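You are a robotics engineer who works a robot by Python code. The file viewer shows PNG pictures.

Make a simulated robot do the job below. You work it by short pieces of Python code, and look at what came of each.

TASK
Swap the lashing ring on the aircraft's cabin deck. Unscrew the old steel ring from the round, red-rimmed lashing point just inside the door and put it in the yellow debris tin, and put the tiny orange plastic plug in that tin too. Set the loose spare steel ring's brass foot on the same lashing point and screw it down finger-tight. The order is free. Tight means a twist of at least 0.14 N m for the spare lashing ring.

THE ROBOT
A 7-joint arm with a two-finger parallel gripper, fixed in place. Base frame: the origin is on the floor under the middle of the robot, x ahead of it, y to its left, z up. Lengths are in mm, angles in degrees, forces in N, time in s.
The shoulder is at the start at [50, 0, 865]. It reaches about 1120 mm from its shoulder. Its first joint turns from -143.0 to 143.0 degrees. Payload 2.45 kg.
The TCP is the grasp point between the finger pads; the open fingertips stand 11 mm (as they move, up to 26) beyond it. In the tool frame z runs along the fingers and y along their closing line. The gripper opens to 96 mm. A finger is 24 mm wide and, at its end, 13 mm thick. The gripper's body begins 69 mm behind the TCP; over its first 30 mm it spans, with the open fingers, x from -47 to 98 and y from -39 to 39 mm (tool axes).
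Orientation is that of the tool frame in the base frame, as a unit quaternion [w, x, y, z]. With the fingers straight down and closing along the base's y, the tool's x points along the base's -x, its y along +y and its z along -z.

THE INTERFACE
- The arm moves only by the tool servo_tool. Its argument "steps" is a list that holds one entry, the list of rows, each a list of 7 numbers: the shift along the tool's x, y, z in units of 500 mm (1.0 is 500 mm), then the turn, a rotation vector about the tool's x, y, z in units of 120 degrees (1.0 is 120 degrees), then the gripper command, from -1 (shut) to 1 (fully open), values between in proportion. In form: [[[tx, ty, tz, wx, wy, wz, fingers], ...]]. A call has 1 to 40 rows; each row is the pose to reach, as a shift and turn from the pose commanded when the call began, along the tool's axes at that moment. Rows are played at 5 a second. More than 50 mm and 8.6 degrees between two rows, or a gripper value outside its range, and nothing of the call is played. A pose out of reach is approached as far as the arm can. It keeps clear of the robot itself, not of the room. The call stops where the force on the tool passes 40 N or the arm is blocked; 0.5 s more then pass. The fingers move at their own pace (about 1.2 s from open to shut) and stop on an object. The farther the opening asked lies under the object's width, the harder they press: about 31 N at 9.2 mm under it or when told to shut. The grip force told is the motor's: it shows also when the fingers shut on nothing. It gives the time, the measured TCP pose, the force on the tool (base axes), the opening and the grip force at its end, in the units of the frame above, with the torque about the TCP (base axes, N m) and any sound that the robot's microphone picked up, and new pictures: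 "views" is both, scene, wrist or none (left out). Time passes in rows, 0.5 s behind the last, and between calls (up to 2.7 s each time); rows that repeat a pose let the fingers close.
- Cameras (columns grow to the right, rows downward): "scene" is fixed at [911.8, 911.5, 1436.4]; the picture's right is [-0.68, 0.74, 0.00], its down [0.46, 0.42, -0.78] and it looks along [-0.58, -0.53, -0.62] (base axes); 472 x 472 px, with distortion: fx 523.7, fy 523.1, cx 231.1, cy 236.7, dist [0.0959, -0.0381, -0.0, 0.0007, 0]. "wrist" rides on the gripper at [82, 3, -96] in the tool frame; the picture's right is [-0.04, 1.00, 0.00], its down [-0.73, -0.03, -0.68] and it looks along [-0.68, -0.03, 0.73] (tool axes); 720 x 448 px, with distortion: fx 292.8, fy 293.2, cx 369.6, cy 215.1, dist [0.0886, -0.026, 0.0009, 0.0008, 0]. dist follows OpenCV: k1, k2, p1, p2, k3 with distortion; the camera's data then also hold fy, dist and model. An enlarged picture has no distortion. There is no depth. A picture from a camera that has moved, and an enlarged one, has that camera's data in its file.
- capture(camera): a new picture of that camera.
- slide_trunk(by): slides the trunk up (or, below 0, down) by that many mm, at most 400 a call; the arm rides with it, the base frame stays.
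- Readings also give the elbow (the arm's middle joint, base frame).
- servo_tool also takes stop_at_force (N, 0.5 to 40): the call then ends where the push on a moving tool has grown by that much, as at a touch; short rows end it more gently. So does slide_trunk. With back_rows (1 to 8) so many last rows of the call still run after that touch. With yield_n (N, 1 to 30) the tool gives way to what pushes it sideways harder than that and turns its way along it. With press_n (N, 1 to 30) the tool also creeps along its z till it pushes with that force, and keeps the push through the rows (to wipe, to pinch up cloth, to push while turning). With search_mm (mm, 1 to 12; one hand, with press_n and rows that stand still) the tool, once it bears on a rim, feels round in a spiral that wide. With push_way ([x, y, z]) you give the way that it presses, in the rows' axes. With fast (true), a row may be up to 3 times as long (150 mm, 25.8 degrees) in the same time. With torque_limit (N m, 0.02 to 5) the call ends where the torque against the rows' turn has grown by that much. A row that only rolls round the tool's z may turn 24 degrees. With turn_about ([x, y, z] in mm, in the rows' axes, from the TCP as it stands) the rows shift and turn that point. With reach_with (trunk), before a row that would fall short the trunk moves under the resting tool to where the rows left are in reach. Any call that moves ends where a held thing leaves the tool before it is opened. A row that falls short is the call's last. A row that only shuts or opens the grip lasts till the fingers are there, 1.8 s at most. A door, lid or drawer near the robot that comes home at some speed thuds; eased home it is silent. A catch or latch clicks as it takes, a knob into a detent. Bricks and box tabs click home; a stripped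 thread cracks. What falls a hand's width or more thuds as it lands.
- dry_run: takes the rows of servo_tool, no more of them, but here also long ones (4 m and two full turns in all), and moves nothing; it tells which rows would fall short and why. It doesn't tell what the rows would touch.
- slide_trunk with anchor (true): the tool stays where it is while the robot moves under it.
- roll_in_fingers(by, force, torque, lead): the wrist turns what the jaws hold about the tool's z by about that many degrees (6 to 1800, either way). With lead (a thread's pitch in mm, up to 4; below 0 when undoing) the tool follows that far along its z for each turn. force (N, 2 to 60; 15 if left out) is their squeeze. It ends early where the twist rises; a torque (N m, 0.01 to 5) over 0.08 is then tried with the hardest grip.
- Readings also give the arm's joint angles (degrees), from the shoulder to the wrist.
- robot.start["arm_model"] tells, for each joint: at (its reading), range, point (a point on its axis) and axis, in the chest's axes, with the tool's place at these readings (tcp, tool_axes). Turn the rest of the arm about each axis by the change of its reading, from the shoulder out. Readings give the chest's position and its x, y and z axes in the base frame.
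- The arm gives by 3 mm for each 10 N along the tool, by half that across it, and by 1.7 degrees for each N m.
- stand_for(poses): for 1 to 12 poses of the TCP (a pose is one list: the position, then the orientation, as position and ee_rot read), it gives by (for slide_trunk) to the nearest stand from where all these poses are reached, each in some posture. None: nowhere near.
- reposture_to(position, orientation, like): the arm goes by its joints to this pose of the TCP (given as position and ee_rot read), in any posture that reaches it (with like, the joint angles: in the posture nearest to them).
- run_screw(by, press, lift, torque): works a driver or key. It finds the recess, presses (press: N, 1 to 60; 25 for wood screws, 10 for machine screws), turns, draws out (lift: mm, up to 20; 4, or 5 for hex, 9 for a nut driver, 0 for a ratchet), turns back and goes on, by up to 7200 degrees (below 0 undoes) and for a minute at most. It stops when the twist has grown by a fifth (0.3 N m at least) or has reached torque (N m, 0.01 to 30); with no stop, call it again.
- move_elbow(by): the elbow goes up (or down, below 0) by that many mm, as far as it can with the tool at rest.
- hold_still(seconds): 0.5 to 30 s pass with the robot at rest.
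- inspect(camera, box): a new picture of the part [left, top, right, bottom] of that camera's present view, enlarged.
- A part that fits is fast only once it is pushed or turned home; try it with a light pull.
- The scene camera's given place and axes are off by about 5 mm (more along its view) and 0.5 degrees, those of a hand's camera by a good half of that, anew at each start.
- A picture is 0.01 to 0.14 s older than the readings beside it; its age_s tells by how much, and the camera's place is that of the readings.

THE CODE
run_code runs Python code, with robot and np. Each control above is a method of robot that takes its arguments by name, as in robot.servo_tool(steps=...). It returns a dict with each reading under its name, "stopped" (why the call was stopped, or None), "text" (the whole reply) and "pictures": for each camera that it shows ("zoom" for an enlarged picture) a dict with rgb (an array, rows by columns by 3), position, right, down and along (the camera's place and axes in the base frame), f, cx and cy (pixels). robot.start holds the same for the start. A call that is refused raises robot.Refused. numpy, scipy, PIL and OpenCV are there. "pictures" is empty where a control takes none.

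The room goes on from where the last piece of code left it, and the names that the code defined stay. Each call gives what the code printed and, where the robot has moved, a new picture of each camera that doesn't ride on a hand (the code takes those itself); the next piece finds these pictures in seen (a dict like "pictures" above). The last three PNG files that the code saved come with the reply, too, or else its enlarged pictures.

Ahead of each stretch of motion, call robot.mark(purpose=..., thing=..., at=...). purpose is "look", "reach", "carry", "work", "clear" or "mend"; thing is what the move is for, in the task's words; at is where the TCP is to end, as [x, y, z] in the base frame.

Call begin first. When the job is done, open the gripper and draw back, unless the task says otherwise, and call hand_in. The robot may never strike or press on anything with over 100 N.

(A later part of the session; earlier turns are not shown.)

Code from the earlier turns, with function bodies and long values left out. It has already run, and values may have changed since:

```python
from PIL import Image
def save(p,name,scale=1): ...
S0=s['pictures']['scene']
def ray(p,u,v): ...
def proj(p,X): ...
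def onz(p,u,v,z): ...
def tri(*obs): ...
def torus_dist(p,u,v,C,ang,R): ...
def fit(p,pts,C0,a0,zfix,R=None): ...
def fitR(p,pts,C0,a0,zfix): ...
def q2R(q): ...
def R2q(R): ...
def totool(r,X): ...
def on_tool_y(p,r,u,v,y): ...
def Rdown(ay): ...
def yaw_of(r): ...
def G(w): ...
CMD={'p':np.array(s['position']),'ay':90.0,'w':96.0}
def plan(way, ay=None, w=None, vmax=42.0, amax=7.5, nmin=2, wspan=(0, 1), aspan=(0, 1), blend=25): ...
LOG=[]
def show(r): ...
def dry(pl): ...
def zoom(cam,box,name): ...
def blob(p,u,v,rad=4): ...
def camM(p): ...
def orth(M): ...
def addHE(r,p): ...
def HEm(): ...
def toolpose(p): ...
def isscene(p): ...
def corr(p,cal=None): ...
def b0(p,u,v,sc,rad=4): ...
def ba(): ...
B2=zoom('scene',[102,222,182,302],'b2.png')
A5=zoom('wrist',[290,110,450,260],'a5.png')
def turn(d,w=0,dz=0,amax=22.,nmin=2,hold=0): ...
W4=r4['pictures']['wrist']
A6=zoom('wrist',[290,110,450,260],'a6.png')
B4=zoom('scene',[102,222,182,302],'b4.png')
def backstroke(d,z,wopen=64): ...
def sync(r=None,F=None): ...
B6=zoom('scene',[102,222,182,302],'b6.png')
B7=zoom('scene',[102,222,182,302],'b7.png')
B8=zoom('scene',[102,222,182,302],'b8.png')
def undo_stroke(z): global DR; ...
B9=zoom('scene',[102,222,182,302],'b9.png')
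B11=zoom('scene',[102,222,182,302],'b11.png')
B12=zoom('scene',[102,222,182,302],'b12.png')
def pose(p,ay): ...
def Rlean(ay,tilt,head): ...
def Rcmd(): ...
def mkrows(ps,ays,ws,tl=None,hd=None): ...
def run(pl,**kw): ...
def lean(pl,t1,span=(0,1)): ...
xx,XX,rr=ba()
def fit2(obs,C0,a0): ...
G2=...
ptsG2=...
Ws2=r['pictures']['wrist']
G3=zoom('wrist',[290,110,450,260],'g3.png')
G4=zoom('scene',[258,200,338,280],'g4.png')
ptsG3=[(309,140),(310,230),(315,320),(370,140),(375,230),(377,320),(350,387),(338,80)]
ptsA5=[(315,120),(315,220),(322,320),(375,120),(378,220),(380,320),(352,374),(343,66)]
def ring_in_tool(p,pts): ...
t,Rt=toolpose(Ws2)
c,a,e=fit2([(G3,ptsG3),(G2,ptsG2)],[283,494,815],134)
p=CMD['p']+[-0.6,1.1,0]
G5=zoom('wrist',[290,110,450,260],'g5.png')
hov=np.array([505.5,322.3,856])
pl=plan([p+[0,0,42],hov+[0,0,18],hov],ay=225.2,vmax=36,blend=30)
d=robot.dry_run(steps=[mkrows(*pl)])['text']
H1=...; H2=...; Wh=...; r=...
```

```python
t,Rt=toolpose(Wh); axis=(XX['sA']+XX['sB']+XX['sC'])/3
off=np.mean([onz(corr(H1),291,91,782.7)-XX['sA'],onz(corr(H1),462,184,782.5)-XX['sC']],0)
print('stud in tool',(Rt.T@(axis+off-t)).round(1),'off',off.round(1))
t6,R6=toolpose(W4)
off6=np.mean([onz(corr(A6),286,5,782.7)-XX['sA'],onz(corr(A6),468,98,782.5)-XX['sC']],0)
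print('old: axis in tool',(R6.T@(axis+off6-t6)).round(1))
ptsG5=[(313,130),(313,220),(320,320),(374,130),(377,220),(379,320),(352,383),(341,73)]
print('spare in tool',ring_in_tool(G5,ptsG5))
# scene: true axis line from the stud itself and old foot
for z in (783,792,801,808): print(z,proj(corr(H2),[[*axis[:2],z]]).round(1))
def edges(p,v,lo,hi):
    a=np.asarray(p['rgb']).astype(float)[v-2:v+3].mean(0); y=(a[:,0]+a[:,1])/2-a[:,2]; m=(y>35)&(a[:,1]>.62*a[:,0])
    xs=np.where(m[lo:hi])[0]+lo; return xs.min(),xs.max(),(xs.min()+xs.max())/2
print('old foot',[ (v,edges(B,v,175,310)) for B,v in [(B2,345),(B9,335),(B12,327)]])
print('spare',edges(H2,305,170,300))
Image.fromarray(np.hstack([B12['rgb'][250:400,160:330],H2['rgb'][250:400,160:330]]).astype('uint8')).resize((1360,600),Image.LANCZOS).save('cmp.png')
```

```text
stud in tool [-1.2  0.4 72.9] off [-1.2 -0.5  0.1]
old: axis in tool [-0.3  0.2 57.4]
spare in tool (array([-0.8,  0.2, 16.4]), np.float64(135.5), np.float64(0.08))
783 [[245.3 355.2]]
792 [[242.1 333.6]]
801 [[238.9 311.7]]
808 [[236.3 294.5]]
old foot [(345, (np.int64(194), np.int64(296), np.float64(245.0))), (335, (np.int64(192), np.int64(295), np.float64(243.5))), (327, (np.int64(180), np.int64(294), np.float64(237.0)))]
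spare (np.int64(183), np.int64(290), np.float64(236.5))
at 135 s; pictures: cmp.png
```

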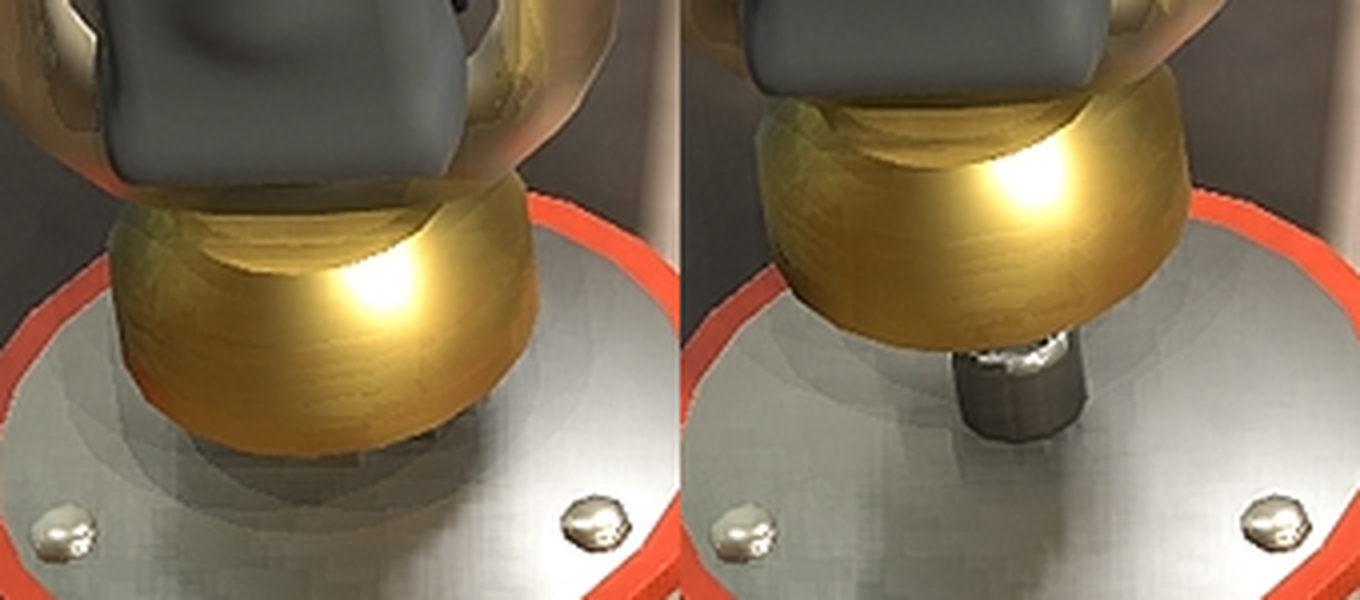

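```python
AX=np.array([504.9,322.9])
robot.mark(purpose='carry',thing='spare steel ring',at=[*AX,846])
r=run(plan([[*AX,853],[*AX,842]],vmax=1.8,blend=1.5),stop_at_force=4)
Wk=sync()
H3=zoom('wrist',[290,110,450,260],'h3.png')
H4=zoom('scene',[102,222,182,302],'h4.png')
Image.fromarray(np.hstack([B12['rgb'][250:400,160:330],H4['rgb'][250:400,160:330]]).astype('uint8')).resize((1360,600),Image.LANCZOS).save('cmp.png')
```

```text
t 137.8 pos [504.8, 322.5, 845.7] yaw -134.7 tilt [ 0.  0. -1.] F [-1.5, -0.6, 1.0] T [-0.02, 0.02, 0.0] w 8.0 31.2 J [-24.9, 13.8, -10.3, 20.5, 18.5, 18.7, -107.0] stopped stopped in row 9: the force on the tool changed by as much as was asked; the commanded pose now lies on the row's line, as far along as the tool got
    ["joints allow a turn about the tool's z of: [280.0, -70.0]", "stopped in row 9: the force on the tool changed by as much as was asked; the commanded pose now lies on the row's line, as far along as the tool got"]
  tool [504.9 322.1 845.6] cmd [505.2 322.2 845.3] 225.3
at 138 s; pictures: scene, h3.png, h4.png, cmp.png
```

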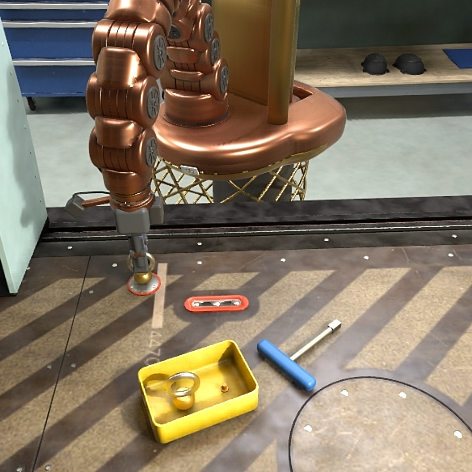

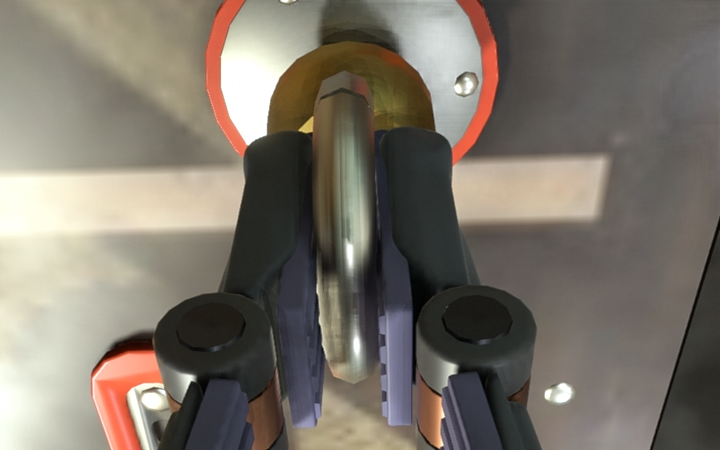

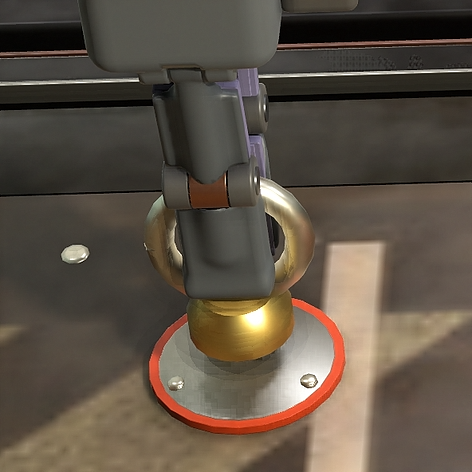

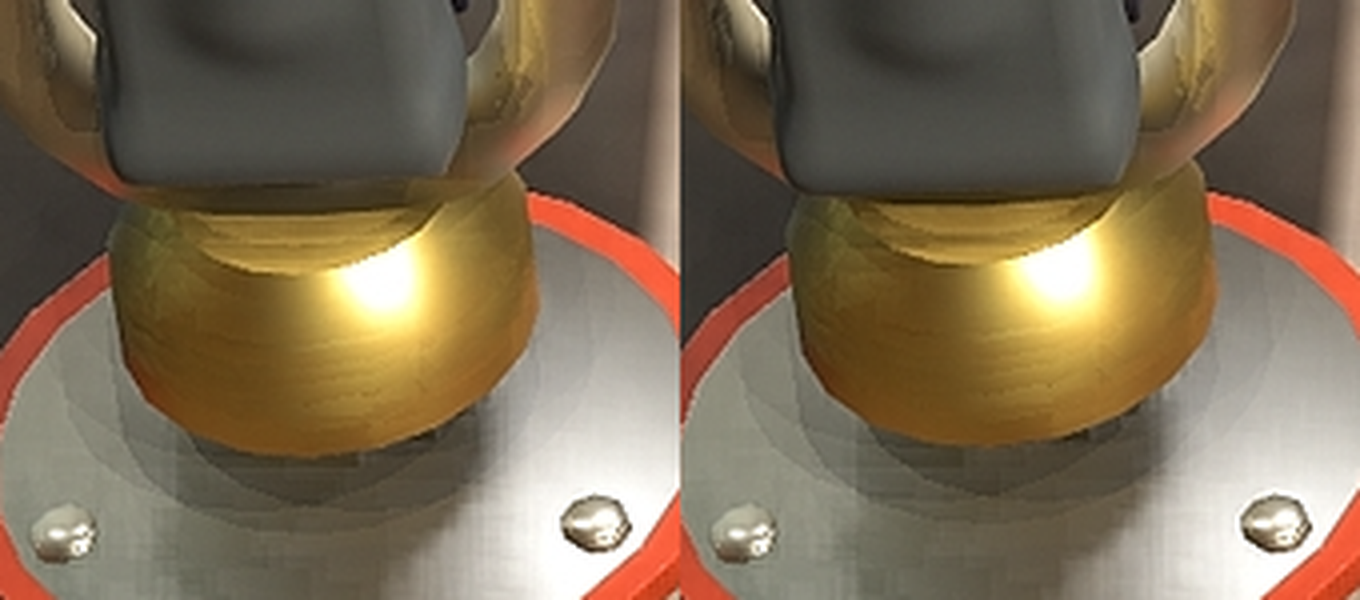

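```python
robot.mark(purpose='work',thing='spare steel ring',at=[505.2,322.4,845])
r=run(turn(-180,amax=18),press_n=4,torque_limit=0.16)
Wk=sync()
H5=zoom('scene',[102,222,182,302],'h5.png')
def cmp(*P): Image.fromarray(np.hstack([p['rgb'][250:400,160:330] for p in P]).astype('uint8')).resize((510*len(P),450),Image.LANCZOS).save('cmp.png')
def footv(p):
    a=np.asarray(p['rgb']).astype(float)[:,232:248].mean(1); y=a[:,0]-a[:,2]
    seg=y[345:395]; g=-np.diff(seg); i=int(np.argmax(g)); lo,hi=max(i-2,0),i+3; w_=np.clip(g[lo:hi],0,None)
    return round(345.5+float((np.arange(lo,lo+len(w_))*w_).sum()/w_.sum()),2)
print([footv(B) for B in (B2,B4,B6,B7,B8,B9,B11,B12)],footv(H4),footv(H5))
cmp(H4,H5)
```

```text
t 141.3 pos [504.9, 322.3, 844.8] yaw 45.4 tilt [-0.003 -0.001 -1.   ] F [-1.0, -0.7, 1.8] T [-0.01, 0.03, 0.02] w 8.0 31.3 J [-10.9, 12.8, -22.9, 18.8, 39.2, 20.9, 67.4] stopped None
    ["joints allow a turn about the tool's z of: [100.0, -260.0]"]
  tool [504.5 322.7 845.3] cmd [504.7 322.8 844.8] 45.5
[381.43, 379.52, 377.87, 374.24, 372.48, 370.74, 368.74, 363.36] 360.66 362.55
at 141 s; pictures: scene, h5.png, cmp.png
```

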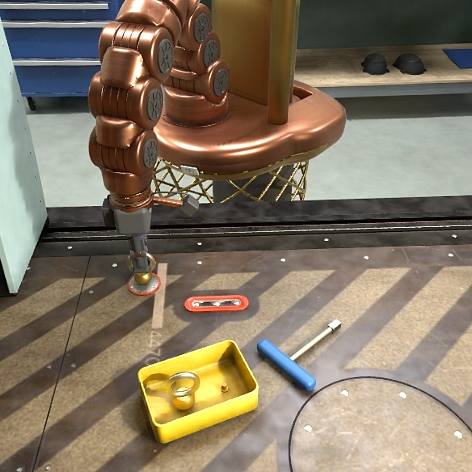

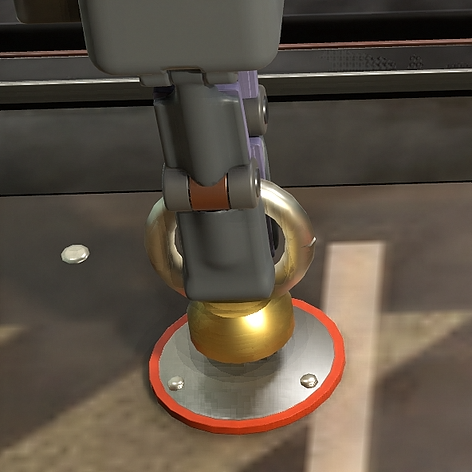

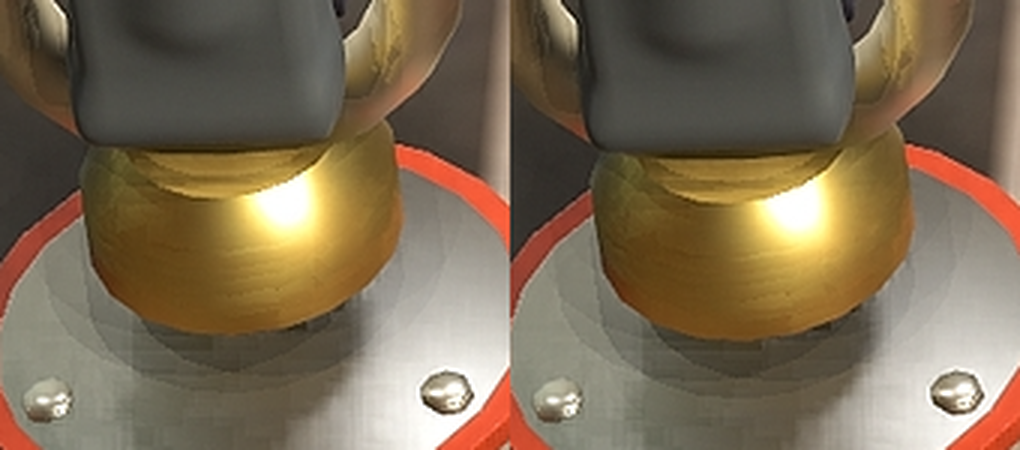

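```python
AX=np.array([505.3,322.3]); DR=np.array([504.9,322.4]); ns=1; fv=footv(H5)
def do_stroke(z):
    global DR
    CMD['p'][:2]=DR; CMD['p'][2]-=0.5
    robot.mark(purpose='work',thing='spare steel ring',at=[*AX,z])
    ra=run(backstroke(180,z)); DR=AX.copy()
    if ra['stopped'] or not 7<ra['gripper_width']<9.5: return ra,None
    rb=run(turn(-180),press_n=3,torque_limit=0.16); sync()
    return ra,rb
for k in range(4):
    ra,rb=do_stroke(846.5-0.75*ns)
    H6=zoom('scene',[102,222,182,302],'h6.png'); f2=footv(H6); print('foot',f2,'step',round(f2-fv,2))
    if rb is None or rb['stopped'] or f2-fv<1.2: fv=f2; break
    fv=f2; ns+=1
print(ns)
```

```text
t 146.0 pos [506.7, 321.8, 845.4] yaw -134.4 tilt [-0.003 -0.003 -1.   ] F [-1.3, -2.1, -0.3] T [0.01, -0.02, 0.04] w 8.0 30.6 J [-27.5, 13.9, -7.6, 20.6, 13.7, 18.7, -105.6] stopped None
    ["joints allow a turn about the tool's z of: [280.0, -80.0]"]
t 149.2 pos [504.8, 322.1, 843.6] yaw 45.7 tilt [-0.003 -0.001 -1.   ] F [-6.0, 0.0, 0.4] T [0.04, 0.0, 0.04] w 8.0 30.7 J [-12.1, 12.9, -21.9, 18.9, 37.6, 20.7, 67.7] stopped None
    ["joints allow a turn about the tool's z of: [100.0, -260.0]"]
  tool [504.5 322.8 844. ] cmd [505.4 322.8 843.9] 45.6
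foot 364.53 step 1.98
t 154.4 pos [505.2, 322.0, 844.9] yaw -134.4 tilt [-0.004 -0.    -1.   ] F [-2.4, -2.0, 1.0] T [0.01, 0.01, 0.02] w 8.0 31.1 J [-30.8, 13.9, -4.4, 20.8, 8.1, 18.4, -103.7] stopped None
    ["joints allow a turn about the tool's z of: [280.0, -80.0]"]
t 157.8 pos [505.4, 322.0, 844.7] yaw 45.7 tilt [ 0.001 -0.003 -1.   ] F [-5.2, -0.8, 2.9] T [0.03, -0.08, 0.01] w 8.0 31.0 J [-13.8, 13.0, -20.5, 19.3, 35.6, 20.4, 67.8] stopped None
    ["joints allow a turn about the tool's z of: [100.0, -260.0]"]
  tool [504.4 322.1 844.6] cmd [505.2 322.2 843.7] 45.6
foot 366.26 step 1.73
t 162.9 pos [505.8, 320.3, 844.4] yaw -134.3 tilt [-0.003 -0.001 -1.   ] F [-1.3, -2.2, 1.5] T [0.0, -0.01, 0.0] w 8.0 30.5 J [-33.2, 14.0, -1.8, 20.9, 3.6, 18.2, -102.1] stopped None
    ["joints allow a turn about the tool's z of: [280.0, -80.0]"]
t 166.1 pos [504.5, 322.4, 843.8] yaw 45.8 tilt [ 0.002 -0.005 -1.   ] F [-7.6, 1.8, 5.2] T [-0.04, -0.1, 0.02] w 8.0 31.5 J [-14.9, 13.2, -19.6, 19.4, 33.9, 20.2, 68.2] stopped None
    ["joints allow a turn about the tool's z of: [100.0, -260.0]"]
  tool [504.4 322.5 843.1] cmd [505.6 322.2 841.5] 45.9
foot 368.17 step 1.91
t 171.2 pos [505.8, 321.6, 843.5] yaw -134.8 tilt [ 0.    -0.004 -1.   ] F [-0.8, -2.3, 0.7] T [0.03, 0.0, 0.01] w 8.0 30.8 J [-34.8, 14.0, -0.6, 20.9, 0.8, 18.2, -100.1] stopped None
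    ["joints allow a turn about the tool's z of: [280.0, -80.0]"]
t 174.4 pos [505.9, 321.1, 843.7] yaw 45.3 tilt [ 0.004 -0.002 -1.   ] F [-6.6, -1.3, 3.2] T [0.02, 0.03, 0.06] w 8.0 31.0 J [-16.0, 13.2, -18.7, 19.6, 32.6, 19.9, 68.7] stopped None
    ["joints allow a turn about the tool's z of: [100.0, -260.0]"]
  tool [504.9 321.9 843.3] cmd [505.8 322.1 842.3] 45.4
foot 369.99 step 1.82
5
at 174 s; pictures: scene, h6.png
```

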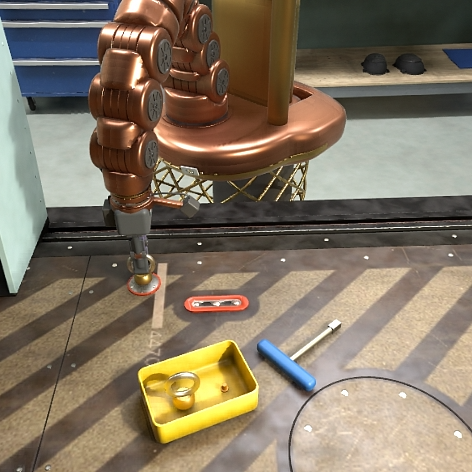

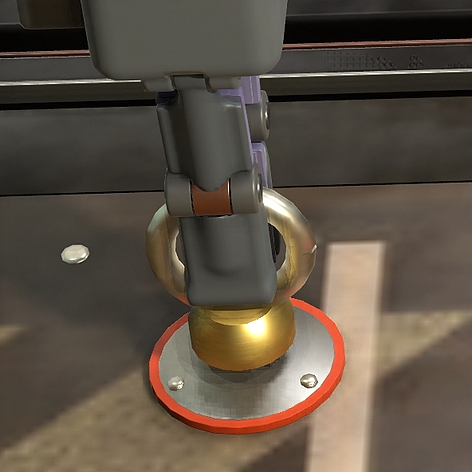

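```python
AX=np.array([504.6,322.2])
for k in range(5):
    ra,rb=do_stroke(846.0-0.75*ns)
    H6=zoom('scene',[102,222,182,302],'h6.png'); f2=footv(H6); print('foot',f2,'step',round(f2-fv,2))
    if rb is None or rb['stopped'] or f2-fv<1.2: fv=f2; break
    fv=f2; ns+=1
print(ns)
```

```text
t 180.0 pos [505.4, 322.3, 841.2] yaw -134.4 tilt [ 0.001 -0.003 -1.   ] F [-0.6, -1.3, 2.0] T [-0.01, 0.02, -0.01] w 8.0 30.4 J [-36.2, 14.0, 1.0, 21.0, -1.8, 18.0, -99.5] stopped None
    ["joints allow a turn about the tool's z of: [280.0, -80.0]"]
t 183.2 pos [505.3, 321.6, 841.5] yaw 45.1 tilt [-0.004  0.002 -1.   ] F [-2.0, -2.5, 2.4] T [-0.03, 0.04, 0.04] w 8.0 30.9 J [-16.6, 13.4, -18.0, 19.7, 31.6, 19.8, 69.1] stopped None
    ["joints allow a turn about the tool's z of: [100.0, -260.0]"]
  tool [504.9 321.9 842. ] cmd [505.2 322.3 841.3] 45.1
foot 371.79 step 1.8
t 187.9 pos [506.4, 322.7, 840.3] yaw -134.4 tilt [ 0.  0. -1.] F [-0.1, 0.3, 0.0] T [-0.02, -0.02, 0.03] w 7.3 30.8 J [-37.2, 14.1, 2.0, 21.0, -3.7, 18.0, -98.9] stopped None
    ["joints allow a turn about the tool's z of: [280.0, -80.0]"]
t 191.1 pos [505.3, 322.2, 839.6] yaw 45.2 tilt [-0.002  0.001 -1.   ] F [-4.2, 0.7, 1.8] T [0.01, 0.04, 0.02] w 7.3 31.1 J [-17.2, 13.5, -17.5, 19.8, 30.8, 19.6, 69.3] stopped None
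    ["joints allow a turn about the tool's z of: [100.0, -260.0]"]
  tool [505.8 322.9 840.1] cmd [506.5 322.8 839.5] 45.2
foot 373.51 step 1.72
t 196.4 pos [505.0, 321.8, 839.1] yaw -134.4 tilt [ 0.  0. -1.] F [0.2, 0.1, -0.7] T [0.02, 0.04, 0.02] w 7.3 30.0 J [-38.0, 14.1, 2.8, 21.0, -5.1, 18.0, -98.4] stopped None
    ["joints allow a turn about the tool's z of: [280.0, -80.0]"]
t 199.7 pos [506.3, 322.1, 837.7] yaw 45.1 tilt [-0.002  0.001 -1.   ] F [-5.2, 0.2, 0.4] T [-0.05, 0.05, 0.05] w 7.3 31.0 J [-17.7, 13.5, -17.1, 19.8, 30.1, 19.5, 69.6] stopped None
    ["joints allow a turn about the tool's z of: [100.0, -260.0]"]
  tool [505.4 321.8 838.3] cmd [506.2 321.7 838.2] 45.1
foot 375.45 step 1.94
t 204.8 pos [504.7, 321.7, 839.6] yaw -134.4 tilt [-0.003 -0.001 -1.   ] F [0.6, -0.9, 0.1] T [0.0, -0.02, -0.03] w 8.0 30.5 J [-38.5, 14.1, 3.3, 20.9, -6.1, 18.0, -98.0] stopped None
    ["joints allow a turn about the tool's z of: [280.0, -80.0]"]
t 208.1 pos [505.1, 322.7, 838.1] yaw 45.0 tilt [-0.003 -0.001 -1.   ] F [-3.5, -2.4, 1.8] T [-0.07, 0.09, 0.03] w 8.0 31.1 J [-18.0, 13.5, -16.8, 19.9, 29.6, 19.5, 69.8] stopped None
    ["joints allow a turn about the tool's z of: [100.0, -260.0]"]
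  tool [505.1 321.9 838.6] cmd [505.7 322.3 838. ] 45.1
foot 377.37 step 1.92
t 213.6 pos [505.5, 322.3, 837.6] yaw -134.3 tilt [ 0.001 -0.003 -1.   ] F [-0.9, -2.0, -3.9] T [0.02, 0.0, 0.0] w 7.7 30.9 J [-38.9, 14.1, 3.7, 21.0, -6.8, 17.9, -97.7] stopped None
    ["joints allow a turn about the tool's z of: [280.0, -80.0]"]
t 216.8 pos [505.0, 322.9, 837.5] yaw 45.6 tilt [ 0.001  0.002 -1.   ] F [-2.8, -4.3, 2.1] T [-0.06, 0.07, 0.09] w 8.0 31.2 J [-18.7, 13.6, -16.3, 20.1, 28.9, 19.2, 69.3] stopped None
    ["joints allow a turn about the tool's z of: [100.0, -260.0]"]
  tool [505.4 322.8 837.8] cmd [505.8 323.4 837.1] 45.6
foot 378.84 step 1.47
10
at 217 s; pictures: scene, h6.png
```

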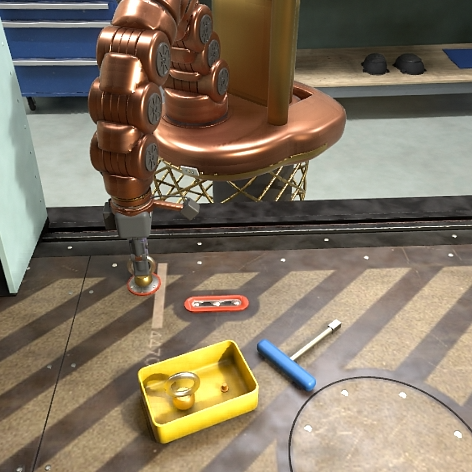

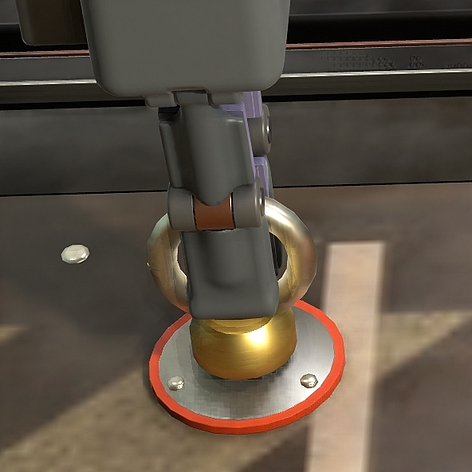

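```python
robot.mark(purpose='work',thing='spare steel ring',at=[505,322.4,837])
r=run(turn(-90,amax=9),press_n=3,torque_limit=0.15); sync()
H7=zoom('scene',[102,222,182,302],'h7.png'); print(footv(H7))
```

```text
t 220.1 pos [505.4, 322.9, 837.1] yaw -44.6 tilt [ 0.  0. -1.] F [1.3, -0.5, 3.8] T [0.03, 0.04, 0.04] w 8.0 30.5 J [-11.7, 13.0, -22.4, 19.1, 38.6, 20.4, 157.4] stopped None
    ["joints allow a turn about the tool's z of: [10.0, -350.0]"]
  tool [505.8 322.6 837.3] cmd [505.6 322.7 836.1] -44.7
379.71
at 220 s; pictures: scene, h7.png
```

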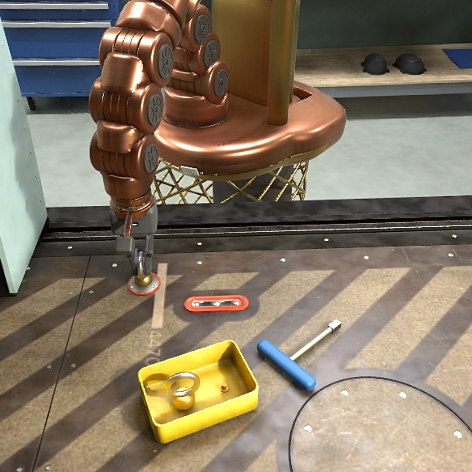

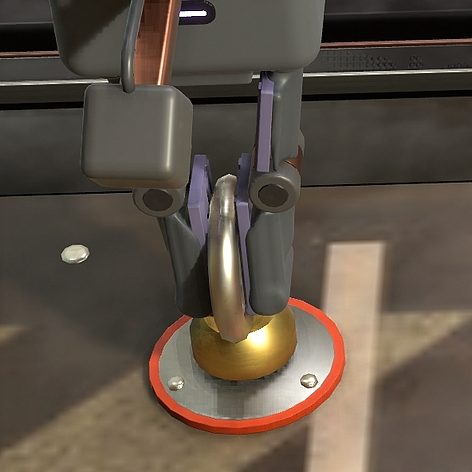

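```python
CMD['p'][:2]=DR; CMD['p'][2]-=0.3
robot.mark(purpose='work',thing='spare steel ring',at=[*AX,837])
ra=run(backstroke(180,837.5))
a0=CMD['ay']; steps=np.cumsum([4,9,12,12,12,12,12,12,10,9,8,7,6,6]+[5]*11); print(steps)
r=run((np.tile(CMD['p'],(len(steps),1)),a0-steps,np.zeros(len(steps))),press_n=3,torque_limit=0.2); sync()
H8=zoom('scene',[102,222,182,302],'h8.png'); print(footv(H8))
```

```text
t 225.3 pos [505.3, 322.8, 837.2] yaw 135.7 tilt [-0.002  0.006 -1.   ] F [-1.5, 0.1, -0.5] T [0.01, -0.01, 0.02] w 7.6 31.1 J [-28.7, 14.1, -6.5, 20.9, 12.1, 18.0, -15.3] stopped None
    ["joints allow a turn about the tool's z of: [190.0, -170.0]"]
[  4  13  25  37  49  61  73  85  95 104 112 119 125 131 136 141 146 151
 156 161 166 171 176 181 186]
t 230.1 pos [505.3, 321.1, 836.5] yaw -18.8 tilt [-0.002 -0.004 -1.   ] F [0.0, -0.2, 0.4] T [0.04, 0.0, -0.15] w 8.0 30.4 J [-13.4, 13.2, -20.9, 19.3, 36.2, 20.1, 132.0] stopped stopped in row 20: the torque grew by the amount asked; the commanded pose is now the measured one
    ["joints allow a turn about the tool's z of: [40.0, -320.0]", 'stopped in row 20: the torque grew by the amount asked; the commanded pose is now the measured one']
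  tool [505.5 321.5 836.3] cmd [505.5 321.5 836.2] -18.8
381.45
at 230 s; pictures: scene, h8.png
```

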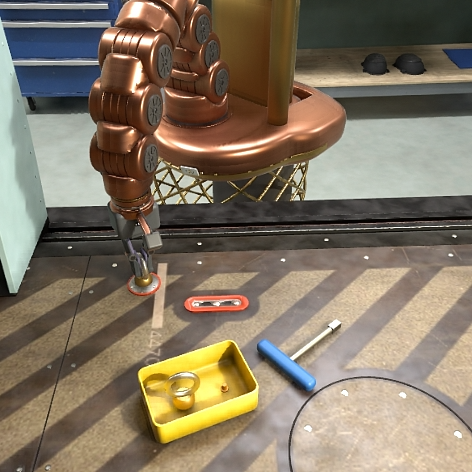

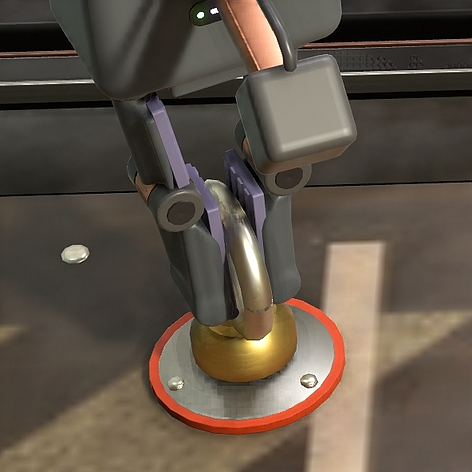

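```python
robot.mark(purpose='work',thing='spare steel ring',at=CMD['p'].round().tolist())
for k in range(5):
    d=0.9 if k==0 else 1.2
    r=run((np.tile(CMD['p'],(2,1)),CMD['ay']-np.array([d/2,d]),np.zeros(2)))
    if r['ft_torque'][2]>=0.21 or r['stopped']: break
```

```text
t 230.6 pos [505.3, 321.1, 836.5] yaw -19.1 tilt [ 0.001 -0.004 -1.   ] F [-0.9, -0.4, 0.7] T [0.06, -0.03, 0.12] w 7.5 30.9 J [-13.4, 13.2, -20.9, 19.3, 36.2, 20.1, 132.3] stopped None
    ["joints allow a turn about the tool's z of: [40.0, -330.0]"]
t 231.2 pos [505.3, 321.2, 836.5] yaw -20.2 tilt [-0.    -0.003 -1.   ] F [0.0, -0.6, -0.4] T [-0.02, 0.02, 0.21] w 8.2 30.7 J [-13.4, 13.2, -21.0, 19.3, 36.3, 20.1, 133.4] stopped None
    ["joints allow a turn about the tool's z of: [40.0, -330.0]"]
at 231 s; pictures: scene
```

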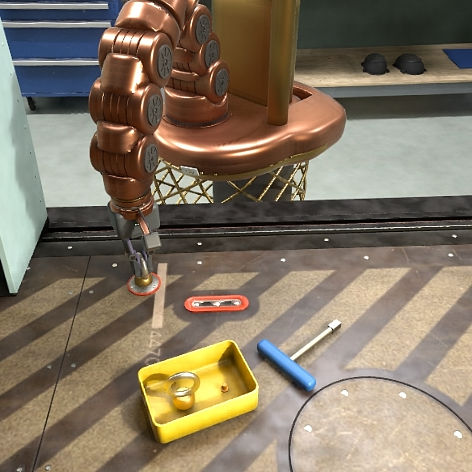

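```python
r=run((np.tile(CMD['p'],(2,1)),CMD['ay']-np.array([.7,1.4]),np.zeros(2)))
```

```text
t 232.0 pos [505.3, 321.2, 836.5] yaw -21.8 tilt [-0.002 -0.001 -1.   ] F [0.0, -1.0, 1.2] T [0.0, 0.02, 0.25] w 8.2 30.6 J [-13.3, 13.2, -21.1, 19.3, 36.5, 20.1, 134.9] stopped None
    ["joints allow a turn about the tool's z of: [30.0, -330.0]"]
at 232 s; pictures: scene
```

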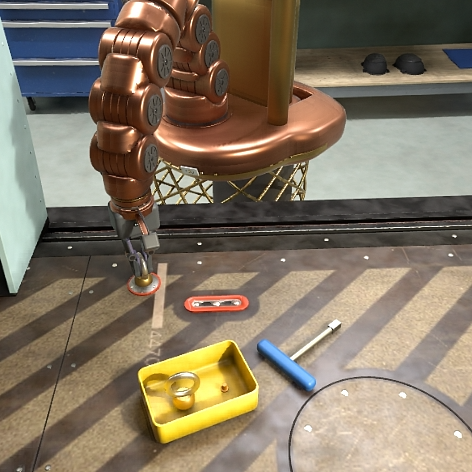

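```python
p0=CMD['p'].copy(); end=np.array([470,292,975.])
ps,ays,ws=plan([p0+[0,0,70],end],w=96,vmax=36,blend=30)
ws=np.linspace(45,96,len(ws))
pl=(np.vstack([p0,ps]),np.r_[CMD['ay'],ays],np.r_[40,ws])
d=robot.dry_run(steps=[mkrows(*pl)])['text']; print(d)
if 'every row' in d:
    robot.mark(purpose='clear',thing='spare steel ring',at=end.tolist())
    r=run(pl,views='both')
    K1=zoom('scene',[102,222,182,302],'k1.png'); print(footv(K1))
    K2=zoom('scene',[125,320,275,470],'k2.png')
    a=np.hstack([S0['rgb'],r['pictures']['scene']['rgb']]).astype('uint8'); Image.fromarray(a).resize((1416,708),Image.LANCZOS).save('k3.png')
print([l for x in LOG for l in x['text'].split('\n') if 'sound' in l.lower() or 'heard' in l.lower()])
```

```text
every row is in reach
t 234.2 pos [469.2, 293.0, 975.5] yaw -22.2 tilt [ 0.001 -0.004 -1.   ] F [-0.3, -0.4, 0.4] T [-0.02, -0.02, 0.02] w 96.1 0.1 J [-13.3, 7.6, -19.1, 19.6, 35.6, 25.6, 132.9] stopped None
    ["joints allow a turn about the tool's z of: [40.0, -330.0]"]
381.44
[]
at 234 s; pictures: scene, k1.png, k2.png, k3.png
```

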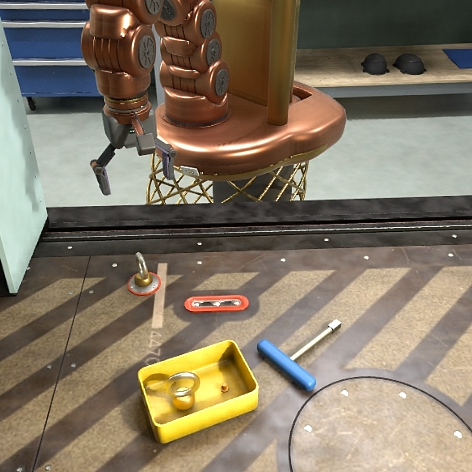

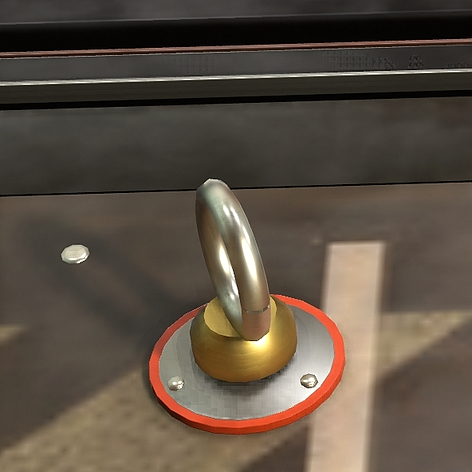

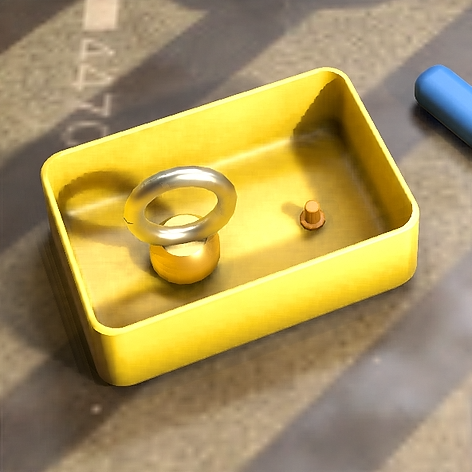

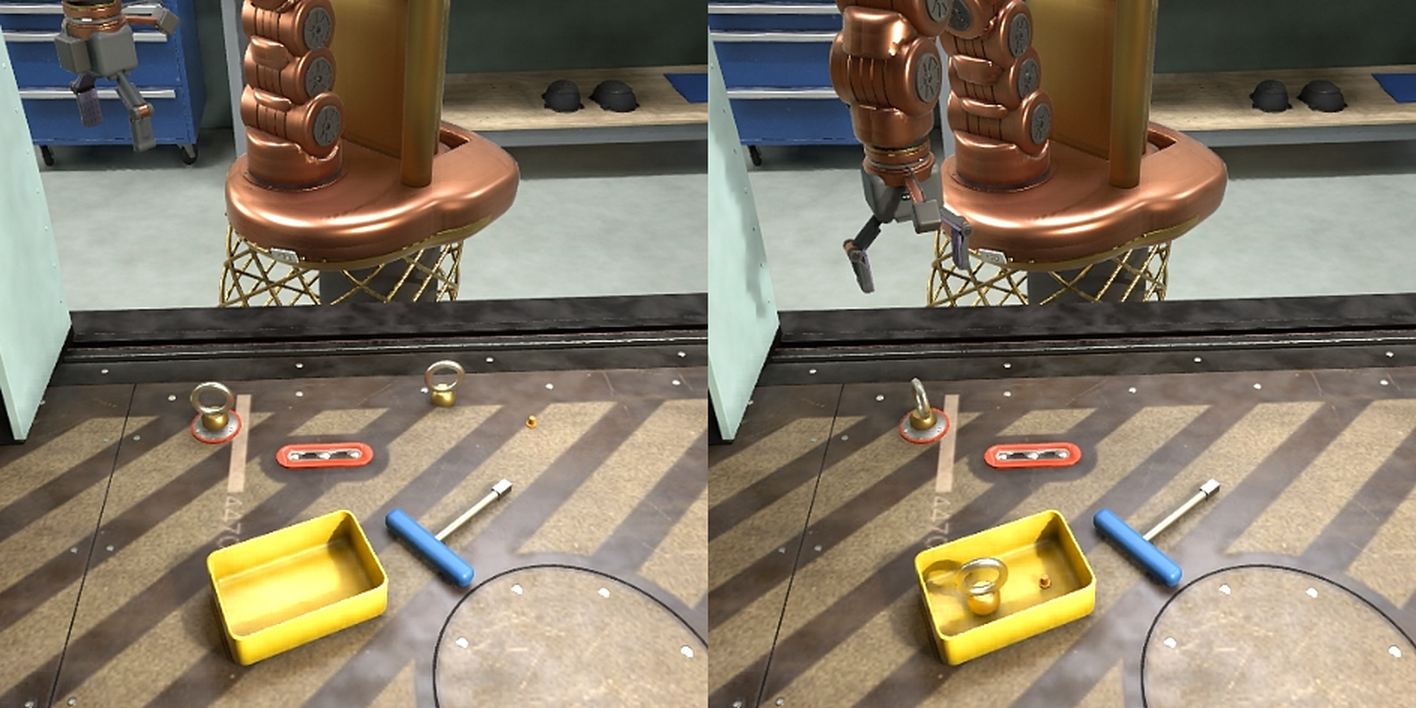

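Request:
hand_in()

```text
Handed in.
```

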